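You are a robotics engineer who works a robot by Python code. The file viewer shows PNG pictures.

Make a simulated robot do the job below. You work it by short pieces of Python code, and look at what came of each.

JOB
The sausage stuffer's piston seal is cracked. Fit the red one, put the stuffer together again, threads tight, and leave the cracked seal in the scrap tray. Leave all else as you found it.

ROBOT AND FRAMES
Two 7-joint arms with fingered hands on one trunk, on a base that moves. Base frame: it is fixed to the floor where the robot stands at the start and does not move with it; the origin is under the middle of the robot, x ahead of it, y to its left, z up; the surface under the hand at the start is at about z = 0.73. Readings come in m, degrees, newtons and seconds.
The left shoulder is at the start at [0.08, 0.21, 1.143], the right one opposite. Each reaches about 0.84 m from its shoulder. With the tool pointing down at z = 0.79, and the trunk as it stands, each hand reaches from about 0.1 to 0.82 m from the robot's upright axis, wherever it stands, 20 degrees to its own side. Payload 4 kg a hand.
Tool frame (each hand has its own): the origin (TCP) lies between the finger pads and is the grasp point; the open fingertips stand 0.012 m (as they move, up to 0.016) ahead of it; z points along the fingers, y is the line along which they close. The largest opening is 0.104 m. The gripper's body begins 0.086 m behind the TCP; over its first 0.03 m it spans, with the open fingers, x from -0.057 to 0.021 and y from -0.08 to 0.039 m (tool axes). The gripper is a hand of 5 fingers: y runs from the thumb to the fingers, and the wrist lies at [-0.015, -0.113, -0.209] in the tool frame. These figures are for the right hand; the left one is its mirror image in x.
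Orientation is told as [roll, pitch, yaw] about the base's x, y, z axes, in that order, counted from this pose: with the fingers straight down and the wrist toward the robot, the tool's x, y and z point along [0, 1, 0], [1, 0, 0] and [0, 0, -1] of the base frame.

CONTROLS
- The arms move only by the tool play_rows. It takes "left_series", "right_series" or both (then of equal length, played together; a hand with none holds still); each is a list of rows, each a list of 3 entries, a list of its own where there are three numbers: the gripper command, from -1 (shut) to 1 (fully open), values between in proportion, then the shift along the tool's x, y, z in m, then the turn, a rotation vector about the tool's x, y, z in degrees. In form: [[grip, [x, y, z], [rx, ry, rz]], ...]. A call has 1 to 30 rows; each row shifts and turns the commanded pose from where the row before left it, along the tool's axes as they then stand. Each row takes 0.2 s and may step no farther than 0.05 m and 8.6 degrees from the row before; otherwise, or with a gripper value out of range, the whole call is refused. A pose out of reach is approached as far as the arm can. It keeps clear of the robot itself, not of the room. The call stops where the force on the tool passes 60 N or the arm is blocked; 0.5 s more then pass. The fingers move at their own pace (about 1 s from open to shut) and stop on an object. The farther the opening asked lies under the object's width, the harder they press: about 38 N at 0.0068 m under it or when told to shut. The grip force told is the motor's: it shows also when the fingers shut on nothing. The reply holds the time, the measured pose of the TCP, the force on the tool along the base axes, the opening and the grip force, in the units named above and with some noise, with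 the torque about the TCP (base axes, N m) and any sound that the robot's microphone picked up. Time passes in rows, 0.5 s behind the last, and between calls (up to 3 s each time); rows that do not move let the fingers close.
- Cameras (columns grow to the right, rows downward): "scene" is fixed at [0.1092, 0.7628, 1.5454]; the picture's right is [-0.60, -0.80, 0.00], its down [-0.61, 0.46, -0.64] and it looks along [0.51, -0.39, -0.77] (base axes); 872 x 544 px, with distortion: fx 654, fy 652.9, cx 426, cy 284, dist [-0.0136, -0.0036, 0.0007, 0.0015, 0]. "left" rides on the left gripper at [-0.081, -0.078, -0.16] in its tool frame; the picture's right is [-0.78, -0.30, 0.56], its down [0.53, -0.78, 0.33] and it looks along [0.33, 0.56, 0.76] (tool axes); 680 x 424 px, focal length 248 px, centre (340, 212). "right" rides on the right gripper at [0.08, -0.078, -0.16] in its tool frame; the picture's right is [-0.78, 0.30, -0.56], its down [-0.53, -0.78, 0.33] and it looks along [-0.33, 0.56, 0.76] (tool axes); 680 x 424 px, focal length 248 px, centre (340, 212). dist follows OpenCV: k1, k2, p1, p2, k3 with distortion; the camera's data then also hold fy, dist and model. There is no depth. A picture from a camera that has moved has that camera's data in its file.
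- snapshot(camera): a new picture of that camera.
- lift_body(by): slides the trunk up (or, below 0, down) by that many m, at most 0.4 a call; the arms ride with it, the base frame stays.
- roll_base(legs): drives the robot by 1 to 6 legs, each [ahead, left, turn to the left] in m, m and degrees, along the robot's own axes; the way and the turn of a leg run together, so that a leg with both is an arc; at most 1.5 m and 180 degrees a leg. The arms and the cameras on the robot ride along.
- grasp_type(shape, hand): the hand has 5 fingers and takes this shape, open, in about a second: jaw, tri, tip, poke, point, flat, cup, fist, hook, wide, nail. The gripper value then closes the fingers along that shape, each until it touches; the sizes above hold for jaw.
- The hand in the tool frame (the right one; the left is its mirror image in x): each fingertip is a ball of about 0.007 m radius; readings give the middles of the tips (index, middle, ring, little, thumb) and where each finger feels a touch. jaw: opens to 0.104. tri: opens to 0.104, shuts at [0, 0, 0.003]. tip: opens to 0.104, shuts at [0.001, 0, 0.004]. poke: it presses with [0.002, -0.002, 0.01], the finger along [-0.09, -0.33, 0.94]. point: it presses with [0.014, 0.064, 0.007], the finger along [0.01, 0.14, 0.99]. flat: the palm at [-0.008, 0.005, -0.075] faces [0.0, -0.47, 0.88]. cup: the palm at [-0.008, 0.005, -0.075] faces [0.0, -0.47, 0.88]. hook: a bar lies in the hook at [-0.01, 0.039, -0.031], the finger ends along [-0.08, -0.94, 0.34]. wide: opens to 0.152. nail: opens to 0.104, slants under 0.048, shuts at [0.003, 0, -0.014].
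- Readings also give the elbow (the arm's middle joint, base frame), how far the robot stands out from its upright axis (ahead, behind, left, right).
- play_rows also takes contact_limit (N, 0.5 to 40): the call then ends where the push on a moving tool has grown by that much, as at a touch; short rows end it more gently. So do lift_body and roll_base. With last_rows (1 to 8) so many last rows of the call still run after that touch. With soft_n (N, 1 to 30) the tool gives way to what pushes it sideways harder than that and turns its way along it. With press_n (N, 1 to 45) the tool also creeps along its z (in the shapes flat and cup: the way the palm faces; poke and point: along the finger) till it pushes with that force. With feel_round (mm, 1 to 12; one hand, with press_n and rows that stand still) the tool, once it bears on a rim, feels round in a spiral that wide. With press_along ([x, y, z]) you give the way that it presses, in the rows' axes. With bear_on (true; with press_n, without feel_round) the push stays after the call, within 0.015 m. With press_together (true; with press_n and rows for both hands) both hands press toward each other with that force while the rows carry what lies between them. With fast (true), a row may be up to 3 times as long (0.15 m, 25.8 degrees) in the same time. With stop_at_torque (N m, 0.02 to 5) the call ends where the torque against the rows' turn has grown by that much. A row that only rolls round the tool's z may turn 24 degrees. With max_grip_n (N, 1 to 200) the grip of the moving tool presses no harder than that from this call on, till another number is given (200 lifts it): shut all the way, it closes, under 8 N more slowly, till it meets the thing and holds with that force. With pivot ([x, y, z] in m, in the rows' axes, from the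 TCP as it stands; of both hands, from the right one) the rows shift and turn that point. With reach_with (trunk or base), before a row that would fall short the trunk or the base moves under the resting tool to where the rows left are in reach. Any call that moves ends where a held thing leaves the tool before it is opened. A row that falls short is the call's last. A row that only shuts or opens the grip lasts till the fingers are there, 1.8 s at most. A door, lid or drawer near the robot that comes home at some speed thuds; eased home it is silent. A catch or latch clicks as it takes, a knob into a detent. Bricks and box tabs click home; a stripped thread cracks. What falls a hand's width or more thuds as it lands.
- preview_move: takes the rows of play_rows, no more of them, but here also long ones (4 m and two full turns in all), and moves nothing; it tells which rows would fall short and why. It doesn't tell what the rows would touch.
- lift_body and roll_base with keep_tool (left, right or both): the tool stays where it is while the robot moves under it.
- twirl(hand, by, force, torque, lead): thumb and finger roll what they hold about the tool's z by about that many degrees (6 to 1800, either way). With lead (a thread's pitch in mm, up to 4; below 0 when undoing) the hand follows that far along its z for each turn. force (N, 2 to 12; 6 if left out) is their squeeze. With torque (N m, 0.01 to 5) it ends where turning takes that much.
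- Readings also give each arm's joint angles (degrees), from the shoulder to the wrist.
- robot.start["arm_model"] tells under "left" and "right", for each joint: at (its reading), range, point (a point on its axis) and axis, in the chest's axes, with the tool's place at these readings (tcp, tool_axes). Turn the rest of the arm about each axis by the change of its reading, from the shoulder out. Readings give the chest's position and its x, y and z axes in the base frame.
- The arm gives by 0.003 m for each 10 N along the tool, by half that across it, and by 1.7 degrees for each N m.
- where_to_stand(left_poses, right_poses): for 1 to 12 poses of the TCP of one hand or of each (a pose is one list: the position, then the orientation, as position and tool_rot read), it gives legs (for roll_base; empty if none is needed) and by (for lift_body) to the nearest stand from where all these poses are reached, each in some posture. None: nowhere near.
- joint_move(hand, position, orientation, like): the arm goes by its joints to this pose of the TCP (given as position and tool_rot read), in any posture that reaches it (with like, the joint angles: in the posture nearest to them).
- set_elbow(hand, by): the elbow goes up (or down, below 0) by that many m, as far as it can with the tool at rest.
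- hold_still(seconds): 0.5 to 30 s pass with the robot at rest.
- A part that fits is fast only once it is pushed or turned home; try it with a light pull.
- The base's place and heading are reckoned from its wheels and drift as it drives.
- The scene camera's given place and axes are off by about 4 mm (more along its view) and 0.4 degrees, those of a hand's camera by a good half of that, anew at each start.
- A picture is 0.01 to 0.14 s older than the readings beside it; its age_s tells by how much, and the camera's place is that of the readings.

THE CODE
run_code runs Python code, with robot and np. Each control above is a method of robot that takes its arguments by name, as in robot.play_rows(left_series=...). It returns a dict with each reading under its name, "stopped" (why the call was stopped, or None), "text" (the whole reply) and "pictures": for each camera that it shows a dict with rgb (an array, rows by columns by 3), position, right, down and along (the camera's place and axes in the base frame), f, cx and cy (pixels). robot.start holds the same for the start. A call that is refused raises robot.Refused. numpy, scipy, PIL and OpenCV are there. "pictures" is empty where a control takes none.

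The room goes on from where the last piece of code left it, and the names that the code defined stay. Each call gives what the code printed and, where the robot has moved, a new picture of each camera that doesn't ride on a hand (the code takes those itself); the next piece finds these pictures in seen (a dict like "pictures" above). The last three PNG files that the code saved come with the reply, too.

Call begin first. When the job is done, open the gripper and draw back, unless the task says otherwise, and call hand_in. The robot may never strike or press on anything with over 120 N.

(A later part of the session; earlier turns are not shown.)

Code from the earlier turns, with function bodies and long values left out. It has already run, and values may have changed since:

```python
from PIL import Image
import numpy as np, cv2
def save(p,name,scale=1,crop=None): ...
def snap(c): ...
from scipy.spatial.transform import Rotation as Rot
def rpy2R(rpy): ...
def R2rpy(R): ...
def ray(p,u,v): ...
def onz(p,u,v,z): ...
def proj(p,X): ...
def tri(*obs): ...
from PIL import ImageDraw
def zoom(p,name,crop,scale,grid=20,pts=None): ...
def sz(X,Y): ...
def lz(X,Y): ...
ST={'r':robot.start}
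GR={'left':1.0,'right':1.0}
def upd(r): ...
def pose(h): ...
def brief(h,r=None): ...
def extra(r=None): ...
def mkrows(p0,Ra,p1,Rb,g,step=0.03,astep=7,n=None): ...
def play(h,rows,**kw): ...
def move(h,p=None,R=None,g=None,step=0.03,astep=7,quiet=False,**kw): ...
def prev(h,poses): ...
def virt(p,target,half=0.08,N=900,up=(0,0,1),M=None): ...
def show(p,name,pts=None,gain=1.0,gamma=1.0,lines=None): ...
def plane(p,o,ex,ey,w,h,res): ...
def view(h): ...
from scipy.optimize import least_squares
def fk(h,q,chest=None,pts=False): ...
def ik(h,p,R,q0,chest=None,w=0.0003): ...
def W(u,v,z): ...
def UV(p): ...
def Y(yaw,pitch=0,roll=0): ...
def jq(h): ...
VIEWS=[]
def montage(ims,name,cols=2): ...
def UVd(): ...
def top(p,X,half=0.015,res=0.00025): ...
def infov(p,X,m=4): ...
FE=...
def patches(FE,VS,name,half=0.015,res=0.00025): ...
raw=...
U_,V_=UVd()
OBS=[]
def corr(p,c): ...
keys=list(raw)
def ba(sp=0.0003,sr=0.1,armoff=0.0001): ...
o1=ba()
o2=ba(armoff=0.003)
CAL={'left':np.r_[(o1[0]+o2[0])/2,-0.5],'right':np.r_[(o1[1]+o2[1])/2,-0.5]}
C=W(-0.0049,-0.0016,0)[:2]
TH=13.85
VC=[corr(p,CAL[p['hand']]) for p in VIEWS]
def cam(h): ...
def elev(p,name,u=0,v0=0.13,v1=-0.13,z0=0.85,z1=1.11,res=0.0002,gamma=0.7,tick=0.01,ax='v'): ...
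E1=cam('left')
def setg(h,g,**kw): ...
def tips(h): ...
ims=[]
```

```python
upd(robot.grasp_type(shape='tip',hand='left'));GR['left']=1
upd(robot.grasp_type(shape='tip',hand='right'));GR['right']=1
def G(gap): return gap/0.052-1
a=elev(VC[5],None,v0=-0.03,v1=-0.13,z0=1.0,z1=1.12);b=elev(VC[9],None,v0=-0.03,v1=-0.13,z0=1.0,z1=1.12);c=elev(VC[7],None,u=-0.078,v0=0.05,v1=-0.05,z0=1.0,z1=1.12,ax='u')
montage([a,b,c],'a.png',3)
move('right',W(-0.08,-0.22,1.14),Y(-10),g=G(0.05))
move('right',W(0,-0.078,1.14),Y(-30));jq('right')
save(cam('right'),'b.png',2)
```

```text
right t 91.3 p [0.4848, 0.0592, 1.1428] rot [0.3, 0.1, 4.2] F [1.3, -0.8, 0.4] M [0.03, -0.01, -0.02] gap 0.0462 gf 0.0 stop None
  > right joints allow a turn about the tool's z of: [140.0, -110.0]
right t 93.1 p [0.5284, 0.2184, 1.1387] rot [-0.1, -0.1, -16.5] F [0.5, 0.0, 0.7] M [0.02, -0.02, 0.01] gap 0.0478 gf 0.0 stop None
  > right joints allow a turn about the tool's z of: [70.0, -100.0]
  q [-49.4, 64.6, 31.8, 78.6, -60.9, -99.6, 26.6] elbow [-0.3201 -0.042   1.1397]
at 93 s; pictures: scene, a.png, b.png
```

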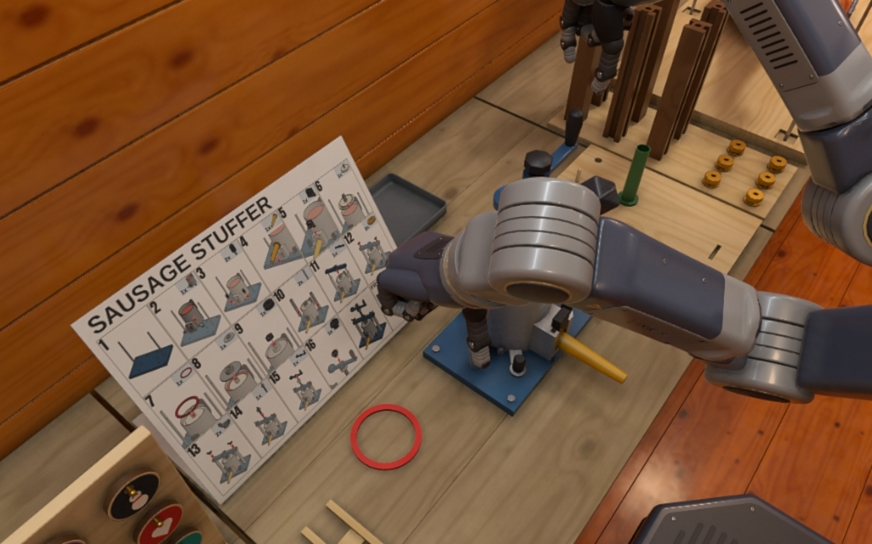

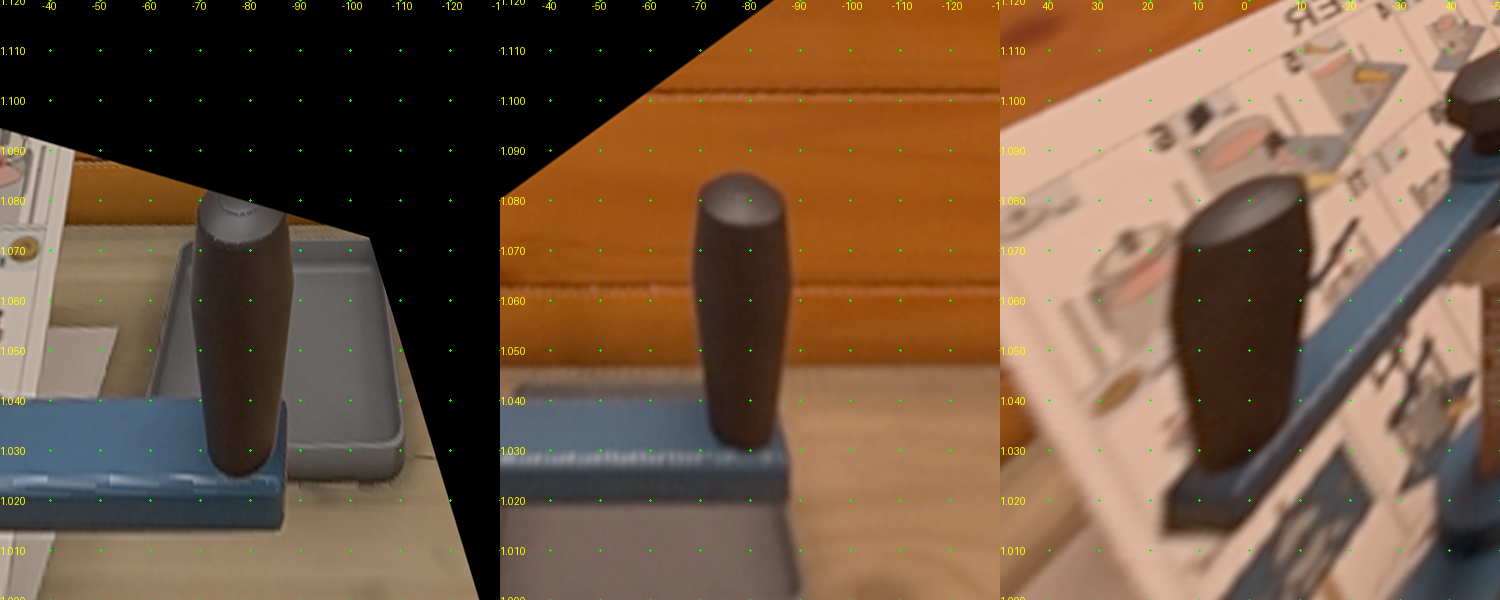

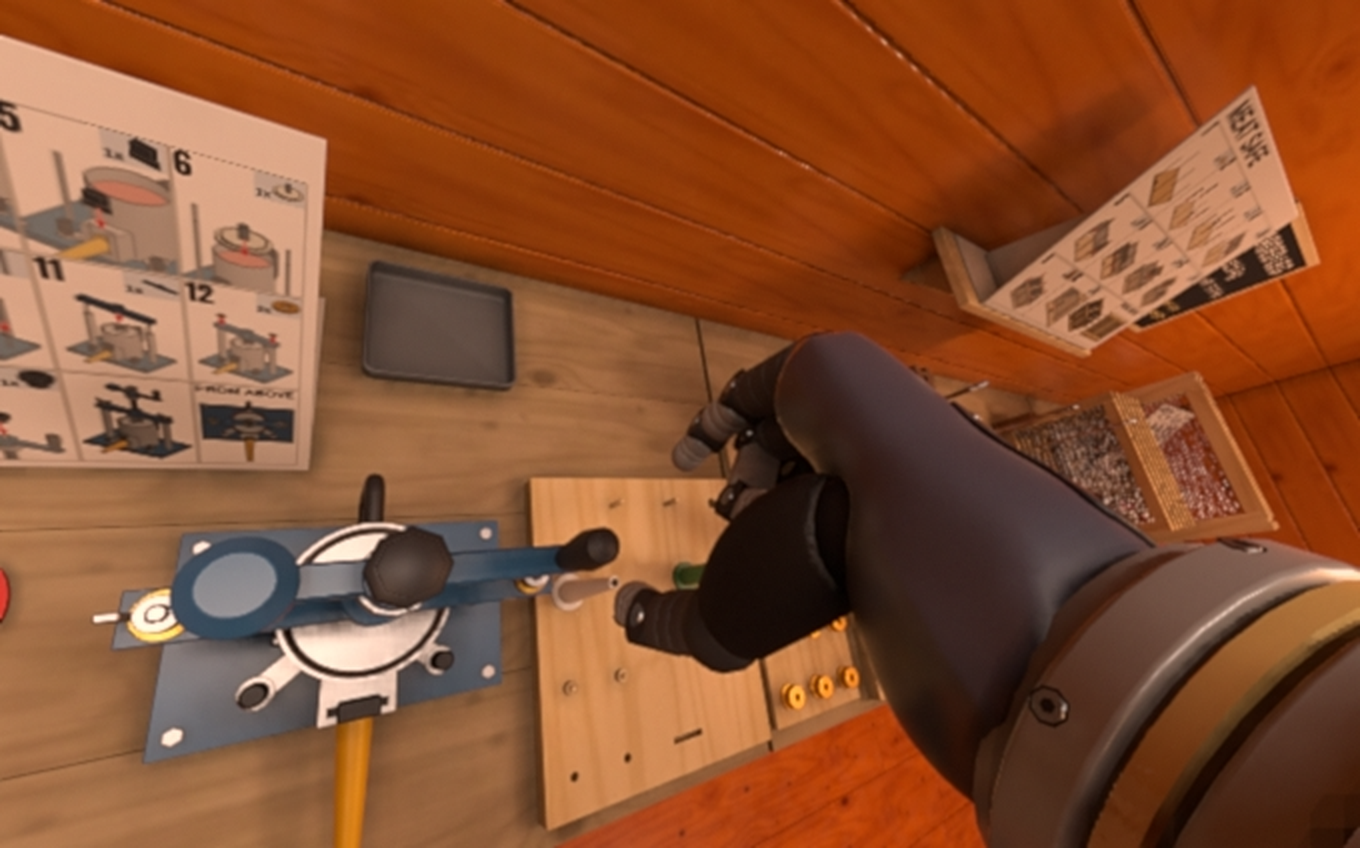

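```python
def still(t=0.5): return upd(robot.hold_still(seconds=t))
def bu(h,tag=''):
    r=ST['r'];p,R=pose(h);rp=np.array(r[h+'_tool_rot']);F=np.array(r[h+'_wrist_force']);U_,V_=UVd();M=np.array(r[h+'_moment'])
    print(tag,h[0],'uvz',UV(p),'rp',rp[:2],'th',round(rp[2]-TH,1),'Fuvz',np.round([F@U_,F@V_,F[2]],1),'M',np.round([M@U_,M@V_,M[2]],2),'gap',r[h+'_finger_gap'],'gf',r[h+'_gripper_force'],'STOP '+str(r['stopped']) if r['stopped'] else '')
def ex(r=None):
    r=r or ST['r']
    for l in r['text'].split('\n'):
        k=l.split(':')[0]
        if 'joints allow' in l: continue
        if not any(k.endswith(s) for s in ['time_s','_position','_tool_rot','_wrist_force','_moment','_finger_gap','_gripper_force','_shape','_fingertips','_joint angles','_elbow','trunk travel left (down, up)','heading','stands out','chest position','chest axes']): print('  >',l)
def goto(h,p=None,R=None,g=None,step=0.025,astep=6,fix=2,tol=0.0005,quiet=False,**kw):
    p0,Ra=pose(h)
    p=p0 if p is None else np.array(p,float);R=Ra if R is None else R;g=GR[h] if g is None else g
    rows=mkrows(p0,Ra,p,R,g,step,astep)
    r=play(h,rows+([[float(g),[0,0,0],[0,0,0]]] if fix else []),**kw)
    if not quiet or r['stopped']: ex()
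    for i in range(fix):
        if r['stopped']: break
        p0,Ra=pose(h);e=np.linalg.norm(p-p0);ea=np.degrees(Rot.from_matrix(Ra.T@R).magnitude())
        if e<tol and ea<0.35: break
        if e>0.01 or ea>4: print('  !! far off',e,ea);break
        r=play(h,mkrows(p0,Ra,p,R,g,n=1)+[[float(g),[0,0,0],[0,0,0]]],**kw)
    if not quiet or r['stopped']: bu(h)
    return r
def rel(h,d=(0,0,0),yaw=0,g=None,n=None,step=0.01,astep=7,pad=0,quiet=False,**kw):
    # d in stuffer axes (u,v,z); relative to the commanded pose
    p0,Ra=pose(h);U_,V_=UVd();g=GR[h] if g is None else g
    p=p0+d[0]*U_+d[1]*V_+np.array([0,0,d[2]])
    if n is None: n=int(max(1,np.ceil(np.linalg.norm(d)/step),np.ceil(abs(yaw)/astep)))
    rows=[];Rc=Ra;dR=Rot.from_euler('z',yaw/n,degrees=True).as_matrix()
    for i in range(n):
        rows.append([float(g),(Rc.T@(p-p0)/n).tolist(),(Rc.T@np.array([0,0,yaw/n])).tolist()]);Rc=dR@Rc
    r=play(h,rows+[[float(g),[0,0,0],[0,0,0]]]*pad,**kw)
    if not quiet or r['stopped']: bu(h);ex()
    return r
goto('right',W(0.001,-0.078,1.10),Y(-30))
goto('right',W(0.001,-0.078,1.069),Y(-30),contact_limit=6)
setg('right',-1,max_grip_n=10);bu('right');ex();tips('right')
zoom(cam('right'),'a.png',(200,150,420,380),4)
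```

```text
r uvz [ 0.0002 -0.0775  1.0991] rp [ 0.1 -0.2] th -30.4 Fuvz [-0.3  0.5 -0.3] M [-0.01  0.    0.05] gap 0.0478 gf 0.0 
 r uvz [-0.0019 -0.0775  1.0697] rp [0.  0.3] th -29.8 Fuvz [ 0.2 -0.1  0.2] M [-0.02  0.01 -0.05] gap 0.0478 gf 0.1 
 r uvz [-0.0007 -0.0792  1.0695] rp [0.  0.2] th -30.0 Fuvz [ 2.3 -1.8  0. ] M [-0.03 -0.03 -0.03] gap 0.0143 gf 10.2 
  > left_mean force: [-0.16, 0.0, -0.14]
  > right_mean force: [0.78, -0.53, 0.48]
  > right_touch: [[0.0015, 0.0096, 0.0046], -, -, -, [-0.0006, -0.0108, 0.003]]
  tips [[0.0005, 0.0142, 0.0035], [-0.009, -0.0032, -0.0521], [-0.0252, -0.0071, -0.0593], [-0.036, -0.0064, -0.0672], [-0.0001, -0.0165, 0.0031]] gap 0.0143
at 101 s; pictures: scene, a.png
```

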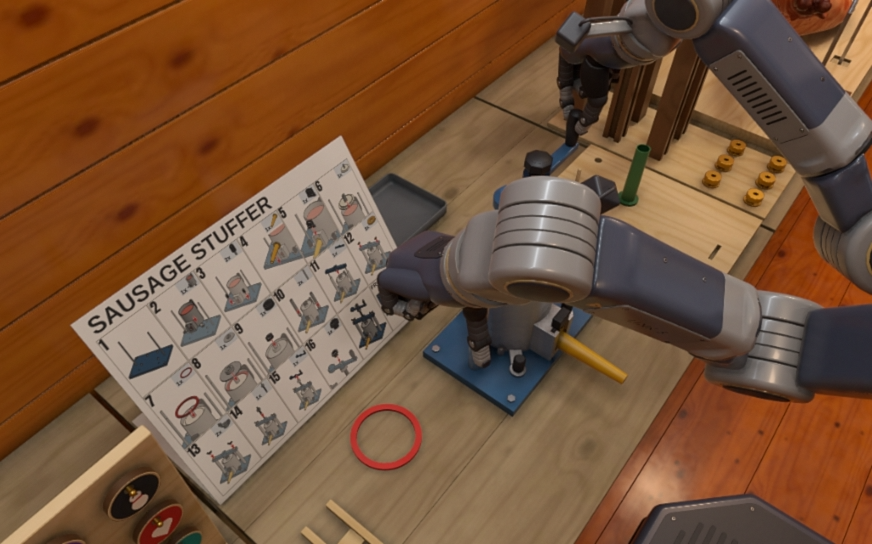

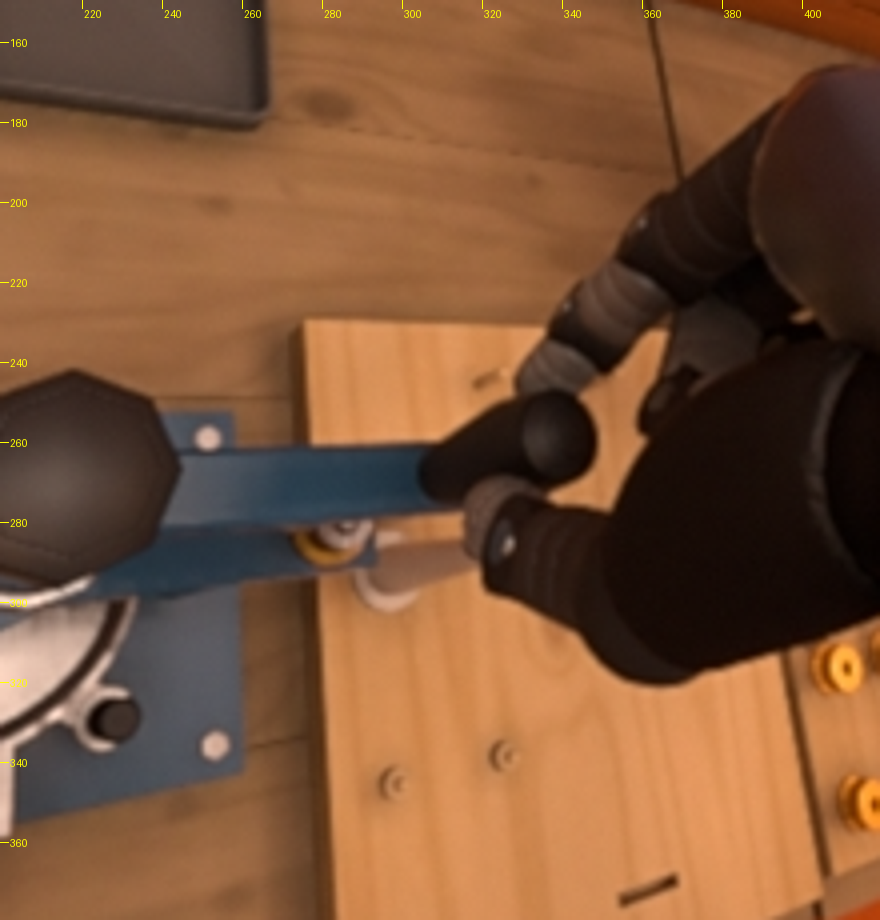

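```python
P=[];
for i in range(8):
    r=still(0.5);P.append(np.r_[UV(r['right_position']),r['right_tool_rot'],UV(r['left_position']),r['left_tool_rot']])
P=np.array(P);print(P);print(P.std(0));print(r.keys())
r=robot.snapshot(camera='right');print(r.keys(),r['text'])
```

```text
[[ -0.0008  -0.0791   1.0696   0.       0.2    -16.1     -0.0418   0.2405
    1.0302   0.      -0.1      3.7   ]
 [ -0.0008  -0.0791   1.0695   0.       0.2    -16.1     -0.0418   0.2405
    1.0301   0.      -0.1      3.7   ]
 [ -0.0009  -0.0791   1.0695   0.       0.2    -16.1     -0.0418   0.2405
    1.0302   0.      -0.1      3.7   ]
 [ -0.0009  -0.0791   1.0696   0.       0.2    -16.1     -0.0418   0.2404
    1.0302   0.      -0.1      3.7   ]
 [ -0.0009  -0.0791   1.0696   0.       0.2    -16.1     -0.0418   0.2404
    1.0302   0.      -0.1      3.7   ]
 [ -0.0009  -0.0791   1.0696   0.       0.2    -16.1     -0.0418   0.2404
    1.0302   0.      -0.1      3.7   ]
 [ -0.0009  -0.0791   1.0696   0.       0.2    -16.1     -0.0418   0.2404
    1.0302   0.      -0.1      3.7   ]
 [ -0.0009  -0.0791   1.0696   0.       0.2    -16.1     -0.0418   0.2404
    1.0302   0.      -0.1      3.7   ]]
[0. 0. 0. 0. 0. 0. 0. 0. 0. 0. 0. 0.]
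dict_keys(['stopped', 'text', 'time_s', 'left_position', 'left_tool_rot', 'left_wrist_force', 'left_mean force', 'left_moment', 'left_finger_gap', 'left_gripper_force', 'left_shape', 'left_fingertips', 'left_joint angles', 'left_elbow', 'right_position', 'right_tool_rot', 'right_wrist_force', 'right_mean force', 'right_moment', 'right_finger_gap', 'right_gripper_force', 'right_shape', 'right_fingertips', 'right_touch', 'right_joint angles', 'right_elbow', 'trunk travel left (down, up)', 'robot x, y, heading', 'stands out', 'chest position', 'chest axes', 'pictures'])
dict_keys(['stopped', 'text', 'taken', 'pictures']) taken
at 105 s; pictures: scene
```

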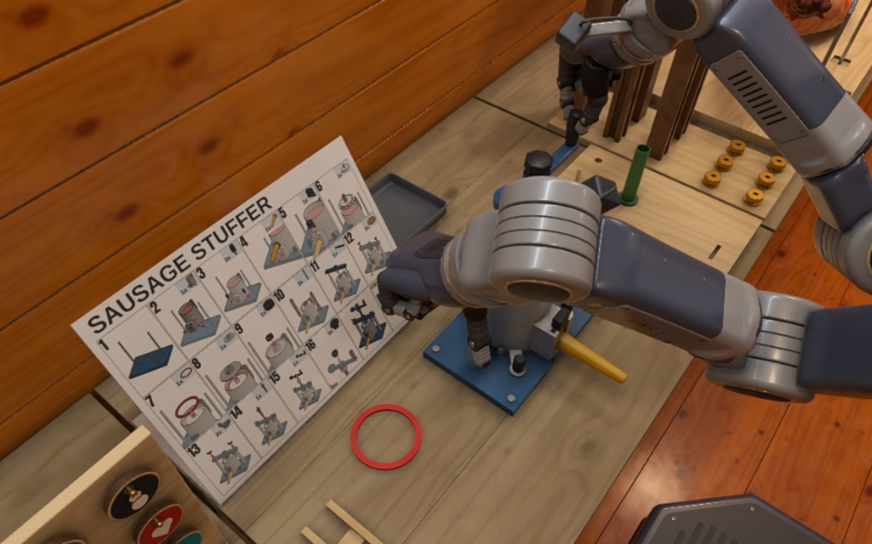

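```python
def arc(h,c,ang,turn=None,dz=0,da=3,**kw):
    p0,Ra=pose(h);n=int(np.ceil(abs(ang)/da));turn=ang if turn is None else turn
    rows=[];pc,Rc=p0,Ra;c=np.array([c[0],c[1],0])
    for i in range(1,n+1):
        p=c+Rot.from_euler('z',ang*i/n,degrees=True).apply(p0-c)+[0,0,dz*i/n];R=Rot.from_euler('z',turn*i/n,degrees=True).as_matrix()@Ra
        rows+=mkrows(pc,Rc,p,R,GR[h],n=1);pc,Rc=p,R
    r=play(h,rows,**kw);bu(h);ex();return r
for i in range(3):
    r=arc('right',C,5,da=2.5,contact_limit=14)
    if r['stopped']:break
zoom(cam('right'),'a.png',(60,150,420,380),3)
```

```text
r uvz [ 0.0057 -0.0787  1.0702] rp [0.1 0.3] th -25.2 Fuvz [-1.1 -3.   0.1] M [-0.01  0.   -0.03] gap 0.0135 gf 10.1 
  > right_touch: [[0.0013, 0.0093, 0.005], -, -, -, [0.0001, -0.0116, 0.0015]]
 r uvz [ 0.0131 -0.0774  1.0702] rp [0.1 0.2] th -19.8 Fuvz [-1.5 -1.   0.3] M [-0.02  0.03 -0.02] gap 0.0135 gf 9.8 
  > right_touch: [[0.0014, 0.0087, 0.0049], -, -, -, [0.0, -0.0115, 0.0038]]
 r uvz [ 0.02   -0.0754  1.0703] rp [-0.1  0.1] th -15.2 Fuvz [-0.6 -2.2 -0.1] M [ 0.03 -0.01  0.  ] gap 0.0135 gf 10.1 
  > right_touch: [[0.0014, 0.0089, 0.0055], -, -, -, [-0.0008, -0.0114, 0.0029]]
at 107 s; pictures: scene, a.png
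```

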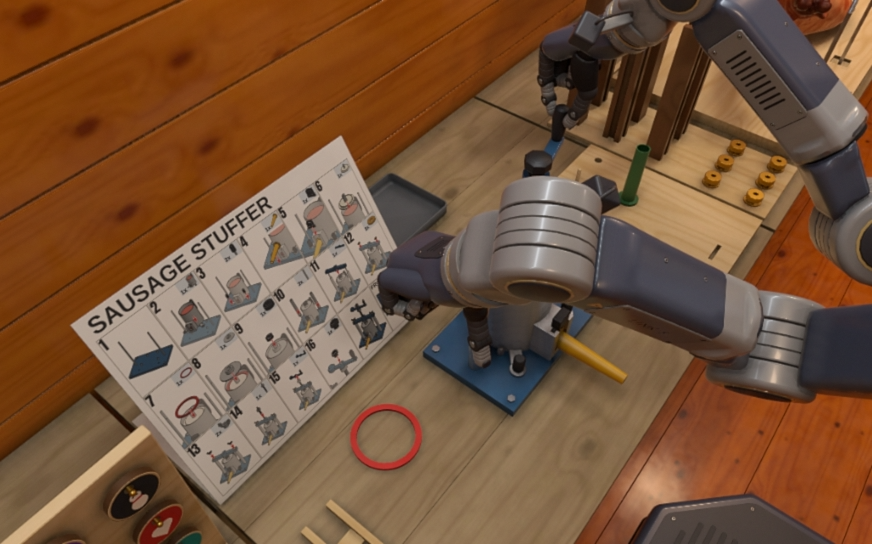

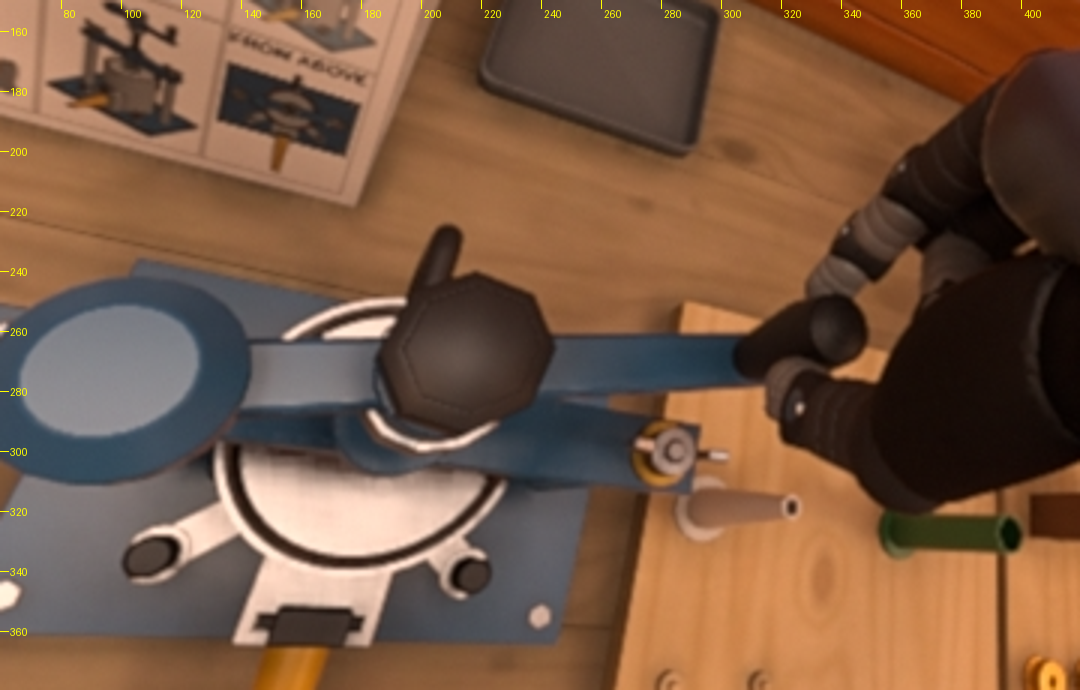

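```python
for i in range(5):
    r=arc('right',C,15,da=3,dz=0.0001,contact_limit=14)
    if r['stopped']:break
jq('right')
if not r['stopped']:
    setg('right',G(0.05));rel('right',(0,0,0.06),step=0.015)
save(cam('right'),'a.png',2)
```

```text
r uvz [ 0.0387 -0.0685  1.0709] rp [ 0.  -0.1] th 0.2 Fuvz [-0.2 -1.4 -0.1] M [0. 0. 0.] gap 0.0135 gf 10.3 
  > right_touch: [[0.0011, 0.0084, 0.005], -, -, -, [-0.0001, -0.0108, 0.0036]]
 r uvz [ 0.0546 -0.0559  1.0701] rp [-0.1 -0.1] th 14.6 Fuvz [-0.8 -1.2  0.3] M [-0.02  0.   -0.09] gap 0.014 gf 10.1 
  > right_touch: [[0.0009, 0.0087, 0.0042], -, -, -, [0.0005, -0.0117, 0.0031]]
 r uvz [ 0.0657 -0.0396  1.0712] rp [-0.2  0. ] th 29.9 Fuvz [ 0.5 -0.2  0.6] M [ 0.03 -0.02 -0.03] gap 0.014 gf 4.7 
  > right_touch: [[-0.0004, 0.0095, 0.0053], -, -, -, [-0.0007, -0.011, 0.0031]]
 r uvz [ 0.075  -0.0224  1.0708] rp [0.2 0.1] th 44.8 Fuvz [-1.  -1.4  0.3] M [-0.02  0.04  0.  ] gap 0.0159 gf 4.3 
  > right_touch: [[-0.0011, 0.0092, 0.0048], -, -, -, [-0.0013, -0.0105, 0.0031]]
 r uvz [ 0.0786 -0.0041  1.0716] rp [0.1 0. ] th 60.0 Fuvz [-0.3 -0.7  0.9] M [ 0.01  0.03 -0.01] gap 0.0159 gf 4.7 
  > right_touch: [[-0.0012, 0.0095, 0.005], -, -, -, [-0.0009, -0.0111, 0.0028]]
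  q [-28.4, 70.6, 35.9, 46.7, -5.0, -87.7, -53.3] elbow [-0.2479 -0.1057  1.1672]
 r uvz [ 0.0784 -0.0002  1.13  ] rp [0.2 0. ] th 60.0 Fuvz [0.5 0.4 0. ] M [0.01 0.02 0.  ] gap 0.0494 gf 0.1
at 117 s; pictures: scene, a.png
```

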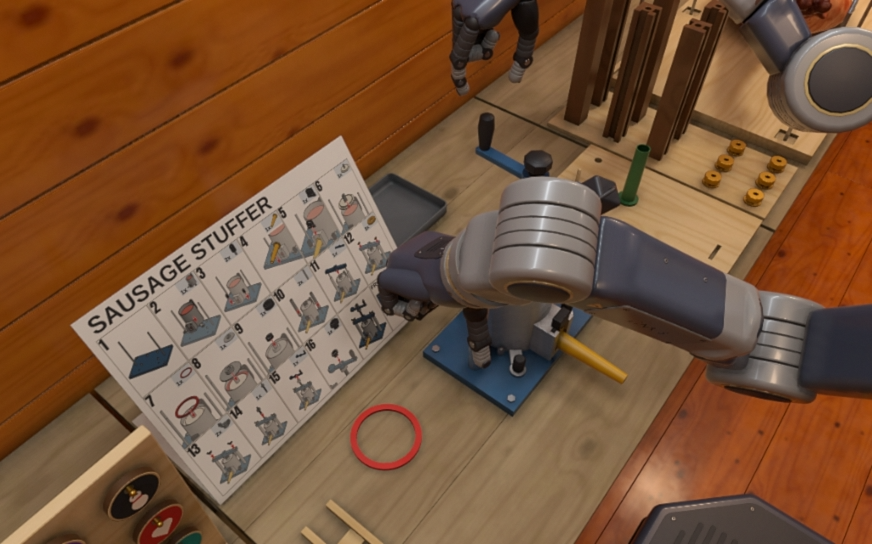

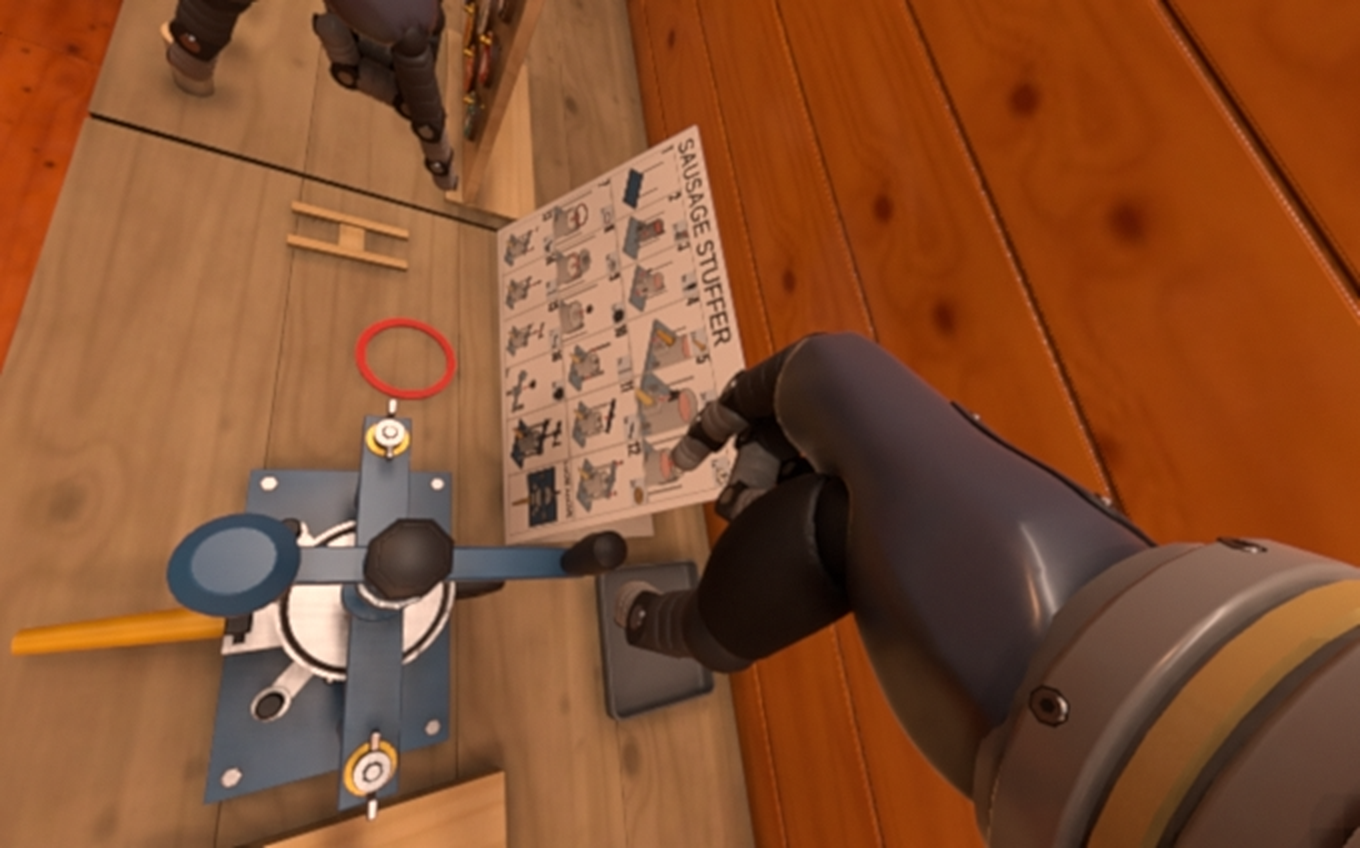

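```python
goto('right',W(-0.02,-0.22,1.13),Y(30),fix=0)
goto('right',W(-0.08,-0.24,1.02),Y(10),fix=0);jq('right')
goto('left',W(-0.01,0.16,1.0),Y(-10),g=G(0.036),fix=0)
r=upd(robot.set_elbow(hand='left',by=-0.1));jq('left')
goto('left',W(0,0.095,0.975),Y(0),fix=0);jq('left')
still(0.5);bu('left');still(1);bu('left')
for d in [(0.001,0,0)]*3+[(-0.001,0,0)]*3+[(0,0.001,0)]*3+[(0,-0.001,0)]*3+[(0,0,0.001)]*2+[(0,0,-0.001)]*2:
    rel('left',d,pad=1,quiet=True);print(d,UV(pose('left')[0]),ST['r']['left_tool_rot'],ST['r']['left_joint angles'])
save(cam('left'),'a.png',2)
```

```text
r uvz [-0.0206 -0.2223  1.1294] rp [ 0.  -0.2] th 30.0 Fuvz [-0.  -0.5 -0.1] M [-0.   -0.01  0.02] gap 0.0494 gf 0.1 
 r uvz [-0.08   -0.2394  1.0195] rp [ 0.1 -0.3] th 10.0 Fuvz [ 0.6  0.5 -0.3] M [-0.01  0.02  0.02] gap 0.0494 gf 0.0 
  q [-38.7, 34.6, 54.7, 113.1, -10.4, -99.4, -34.0] elbow [-0.3685 -0.1367  1.0289]
 l uvz [-0.0107  0.1593  1.0004] rp [ 0.  -0.1] th -10.1 Fuvz [0.3 0.3 0.3] M [-0.   -0.02 -0.01] gap 0.0345 gf 0.0 
  q [-10.2, 32.3, 18.6, 95.6, 1.6, -91.0, -18.6] elbow [-0.3439  0.1383  1.0192]
 l uvz [-0.0008  0.0935  0.9753] rp [ 0.2 -0.1] th 0.2 Fuvz [ 0.1  0.3 -0.4] M [ 0.02 -0.    0.  ] gap 0.0356 gf 0.1 
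  q [-20.8, 30.1, 14.7, 92.1, -10.8, -83.9, 2.9] elbow [-0.3642  0.1167  1.0141]
 l uvz [-0.0008  0.0937  0.9756] rp [ 0.2 -0.1] th 0.2 Fuvz [ 0.4  0.1 -0.1] M [ 0.04 -0.04  0.01] gap 0.0356 gf 0.1 
 l uvz [-0.0007  0.0938  0.9756] rp [ 0.2 -0.1] th 0.2 Fuvz [ 0.6  0.3 -1.2] M [0.01 0.03 0.01] gap 0.0356 gf 0.0 
(0.001, 0, 0) [0.0006 0.0937 0.9764] [0.1, -0.1, 14.0] [-20.7, 30.3, 14.7, 91.9, -10.7, -83.9, 2.7]
(0.001, 0, 0) [0.002  0.0933 0.9754] [0.2, -0.1, 14.0] [-20.6, 30.4, 14.7, 91.6, -10.7, -83.7, 2.7]
(0.001, 0, 0) [0.003  0.0922 0.9758] [0.1, -0.1, 14.0] [-20.5, 30.7, 14.7, 91.3, -10.7, -83.7, 2.6]
(-0.001, 0, 0) [0.0017 0.0934 0.9759] [0.2, -0.1, 14.0] [-20.6, 30.3, 14.7, 91.7, -10.6, -83.7, 2.6]
(-0.001, 0, 0) [0.0001 0.0927 0.9747] [0.2, -0.1, 14.0] [-20.7, 30.2, 14.7, 91.9, -10.7, -83.8, 2.7]
(-0.001, 0, 0) [-0.0002  0.0928  0.9751] [0.2, -0.1, 14.0] [-20.7, 30.1, 14.7, 92.1, -10.6, -83.9, 2.7]
(0, 0.001, 0) [-0.0014  0.0949  0.9768] [0.2, -0.1, 14.0] [-20.5, 30.1, 14.7, 92.2, -10.5, -84.0, 2.5]
(0, 0.001, 0) [-0.0015  0.095   0.9767] [0.2, -0.1, 14.0] [-20.5, 30.1, 14.7, 92.2, -10.5, -84.0, 2.5]
(0, 0.001, 0) [-0.0005  0.0971  0.975 ] [0.2, -0.1, 14.0] [-20.3, 30.0, 14.8, 92.3, -10.4, -83.9, 2.3]
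(0, -0.001, 0) [-0.0002  0.0966  0.9752] [0.2, -0.1, 14.0] [-20.4, 30.0, 14.8, 92.2, -10.4, -83.9, 2.3]
(0, -0.001, 0) [-0.0003  0.0945  0.9759] [0.2, -0.1, 14.0] [-20.5, 30.0, 14.7, 92.1, -10.5, -83.9, 2.6]
(0, -0.001, 0) [-0.      0.094   0.9762] [0.2, -0.1, 14.0] [-20.6, 30.1, 14.7, 92.1, -10.6, -83.9, 2.6]
(0, 0, 0.001) [0.001  0.093  0.9763] [0.2, -0.1, 14.0] [-20.6, 30.2, 14.6, 92.1, -10.6, -84.0, 2.7]
(0, 0, 0.001) [0.0007 0.0932 0.9767] [0.2, -0.1, 14.0] [-20.6, 30.2, 14.6, 92.2, -10.6, -84.1, 2.7]
(0, 0, -0.001) [0.0007 0.0932 0.9767] [0.2, -0.1, 14.0] [-20.6, 30.2, 14.6, 92.2, -10.6, -84.1, 2.7]
(0, 0, -0.001) [-0.0003  0.0933  0.9751] [0.2, -0.1, 14.0] [-20.6, 30.1, 14.6, 92.1, -10.6, -83.9, 2.7]
at 136 s; pictures: scene, a.png
```

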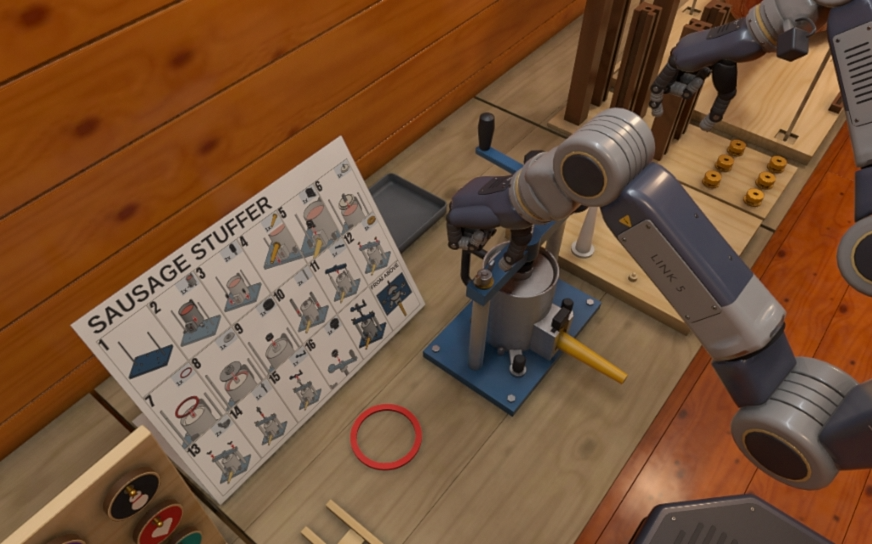

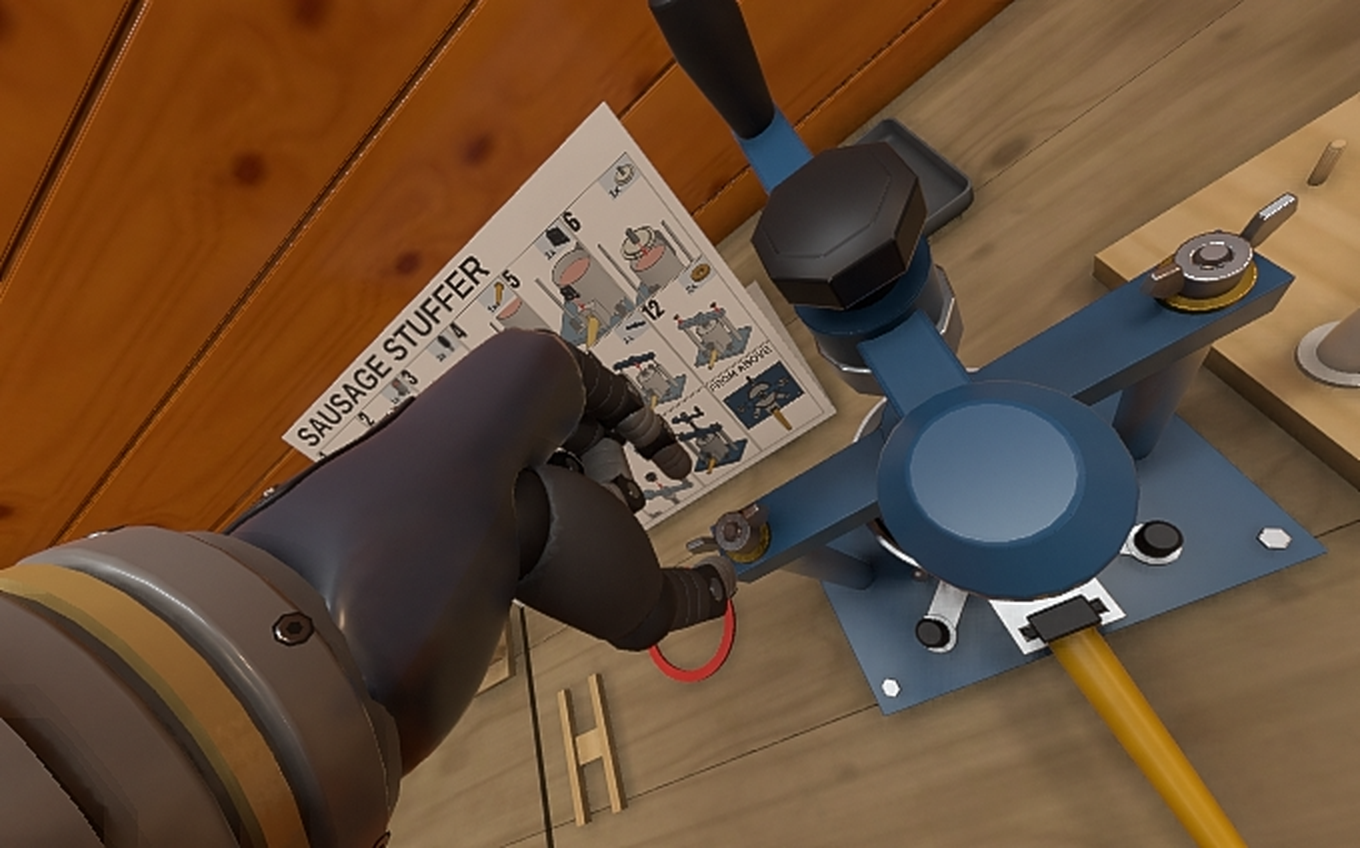

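```python
for d in [(0.001,0,0)]*3+[(-0.001,0,0)]*3+[(0,0.001,0)]*2+[(0,-0.001,0)]*2+[(0,0,0.001)]*2+[(0,0,-0.001)]*2:
    rel('left',d,pad=1,quiet=True);p=snap('left');print(d,UV(pose('left')[0]),UV(p['position']),p['along'],UV(fk('left',ST['r']['left_joint angles'])[0]),ST['r']['chest position'])
```

```text
(0.001, 0, 0) [0.001  0.094  0.9775] [-0.0775  0.011   1.1358] [ 0.4606  0.4606 -0.7587] [-0.0011  0.0916  0.9773] [-0.027, 0.1184, 1.2834]
(0.001, 0, 0) [0.0014 0.0935 0.9751] [-0.0752  0.012   1.1347] [ 0.4591  0.4605 -0.7598] [-0.0002  0.0921  0.9771] [-0.027, 0.1184, 1.2834]
(0.001, 0, 0) [0.0032 0.0934 0.9761] [-0.0755  0.0114  1.1358] [ 0.4599  0.4595 -0.7598] [0.0006 0.0917 0.9776] [-0.027, 0.1184, 1.2834]
(-0.001, 0, 0) [0.001  0.0936 0.9754] [-0.0771  0.0126  1.1347] [ 0.4599  0.4608 -0.759 ] [-0.0007  0.0925  0.9775] [-0.0271, 0.1184, 1.2834]
(-0.001, 0, 0) [0.0009 0.0935 0.9758] [-0.0773  0.0126  1.1351] [ 0.4602  0.4607 -0.7589] [-0.0009  0.0925  0.9773] [-0.027, 0.1184, 1.2834]
(-0.001, 0, 0) [-0.0016  0.094   0.9753] [-0.0786  0.0123  1.1345] [ 0.459   0.4611 -0.7595] [-0.0026  0.0922  0.9771] [-0.027, 0.1184, 1.2834]
(0, 0.001, 0) [0.0003 0.0947 0.976 ] [-0.0778  0.012   1.1341] [ 0.4594  0.4615 -0.7589] [-0.0021  0.0927  0.9773] [-0.027, 0.1184, 1.2834]
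(0, 0.001, 0) [-0.0001  0.0958  0.9749] [-0.0784  0.0146  1.1362] [ 0.4578  0.4604 -0.7605] [-0.002   0.0941  0.9772] [-0.027, 0.1184, 1.2834]
(0, -0.001, 0) [-0.0001  0.0942  0.9741] [-0.078   0.013   1.1361] [ 0.4591  0.4605 -0.7597] [-0.0022  0.0927  0.9774] [-0.0271, 0.1184, 1.2834]
(0, -0.001, 0) [0.0004 0.0927 0.9756] [-0.0781  0.0116  1.1352] [ 0.4602  0.462  -0.7581] [-0.0026  0.0918  0.9779] [-0.0271, 0.1184, 1.2834]
(0, 0, 0.001) [-0.0005  0.0948  0.977 ] [-0.0782  0.0121  1.1357] [ 0.46    0.4619 -0.7583] [-0.0028  0.0924  0.9782] [-0.027, 0.1184, 1.2834]
(0, 0, 0.001) [-0.001   0.0939  0.9771] [-0.0793  0.0121  1.1384] [ 0.4602  0.4607 -0.7589] [-0.0033  0.0919  0.9798] [-0.027, 0.1184, 1.2834]
(0, 0, -0.001) [-0.0014  0.0941  0.9757] [-0.0785  0.0117  1.1355] [ 0.4594  0.4619 -0.7587] [-0.0031  0.092   0.9787] [-0.027, 0.1184, 1.2834]
(0, 0, -0.001) [-0.0007  0.0948  0.9757] [-0.0784  0.0125  1.1358] [ 0.46    0.4613 -0.7587] [-0.0026  0.0926  0.9778] [-0.027, 0.1184, 1.2834]
at 144 s; pictures: scene
```

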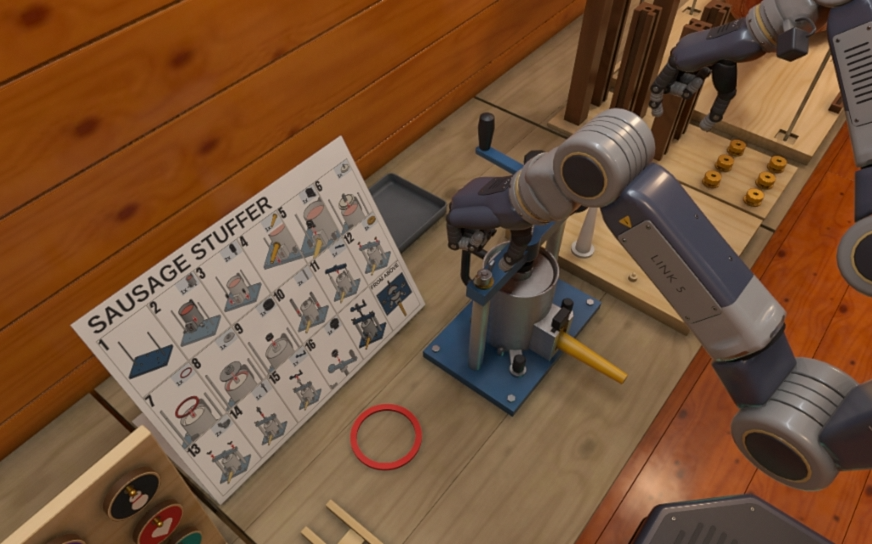

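```python
def meas(h):
    r=ST['r']; return np.array(r[h+'_position']),rpy2R(r[h+'_tool_rot'])
CP={h:[*meas(h),0.0006**2] for h in ('left','right')}
def pose(h): return CP[h][0].copy(),CP[h][1].copy()
def resync(h): CP[h]=[*meas(h),0.0007**2]
def fuse(h,q):
    p,R,P=CP[h];pm,Rm=meas(h);F=np.array(ST['r'][h+'_wrist_force'])
    if np.linalg.norm(F)>2.0:
        Ft=Rm.T@F;pm=pm-Rm@(Ft*np.array([0.00015,0.00015,0.0003]))
    e=np.linalg.norm(pm-p)
    if e>0.0035 or np.degrees(Rot.from_matrix(R.T@Rm).magnitude())>2.0:
        CP[h]=[pm,Rm,0.0007**2];return
    P=P+q**2;K=P/(P+(0.0007+0.00005*np.linalg.norm(F))**2)
    Km=0.3 if np.linalg.norm(ST['r'][h+'_moment'])<0.15 else 0.0
    CP[h]=[p+K*(pm-p),R@Rot.from_rotvec(Km*Rot.from_matrix(R.T@Rm).as_rotvec()).as_matrix(),(1-K)*P]
def play(h,rows,**kw):
    for i in range(0,len(rows),30):
        rr=rows[i:i+30]
        r=upd(robot.play_rows(**{h+'_series':rr},**kw));GR[h]=rr[-1][0]
        if r['stopped'] or any(k in kw for k in ('press_n','soft_n','pivot')):
            resync(h)
        else:
            p,R,P=CP[h];D=0;A=0
            for g,d,w in rr:
                p=p+R@np.array(d);R=R@Rot.from_rotvec(np.radians(w)).as_matrix();D+=np.linalg.norm(d);A+=np.linalg.norm(w)
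            CP[h]=[p,R,P]
            if (D>1e-5 or A>1e-3) and i+30>=len(rows): fuse(h,0.00008+0.002*D+0.000004*A)
        if r['stopped']: break
    return r
def goto(h,p=None,R=None,g=None,step=0.025,astep=6,pad=1,quiet=False,**kw):
    p0,Ra=pose(h)
    p=p0 if p is None else np.array(p,float);R=Ra if R is None else R;g=GR[h] if g is None else g
    r=play(h,mkrows(p0,Ra,p,R,g,step,astep)+[[float(g),[0,0,0],[0,0,0]]]*pad,**kw)
    if not quiet or r['stopped']: bu(h);ex()
    return r
def bu(h,tag=''):
    r=ST['r'];p,R=pose(h);pm=meas(h)[0];rp=np.array(r[h+'_tool_rot']);F=np.array(r[h+'_wrist_force']);U_,V_=UVd();M=np.array(r[h+'_moment'])
    print(tag,h[0],'uvz',UV(p),'d',((UV(pm)-UV(p))*1e3).round(1),'rp',rp[:2],'th',round(rp[2]-TH,1),'F',np.round([F@U_,F@V_,F[2]],1),'M',np.round([M@U_,M@V_,M[2]],2),'gap',r[h+'_finger_gap'],'gf',r[h+'_gripper_force'],'STOP '+str(r['stopped']) if r['stopped'] else '')
NL=np.array([0.0003,0.0952]);NR=np.array([0.0003,-0.0945])
for z in (0.97,0.965,0.96,0.955): goto('left',W(*NL,z),Y(0),quiet=True)
bu('left')
a=cam('left');Image.fromarray(top(a,W(*NL,0.938),0.04,0.0001)).save('a.png')
goto('left',W(*NL,0.938),Y(0),step=0.004,contact_limit=4)
a=cam('left');show(virt(a,W(*NL,0.935),0.05,800),'b.png',gamma=0.7,pts=[W(*NL,0.938)])
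b=cam('right');show(virt(b,W(*NL,0.96),0.12,800),'c.png',gamma=0.7)
```

```text
l uvz [0.0004 0.0951 0.9549] d [ 0.5 -0.3 -0.4] rp [0.1 0. ] th 0.1 F [ 0.  -0.2  0. ] M [-0.   -0.01 -0.01] gap 0.0356 gf 0.0 
 l uvz [0.0003 0.0949 0.9379] d [-0.1 -1.4 -0.2] rp [0.1 0. ] th 0.2 F [-0.1 -0.2 -0.6] M [ 0.03 -0.04  0.01] gap 0.0356 gf 0.1
at 148 s; pictures: scene, a.png, b.png, c.png
```

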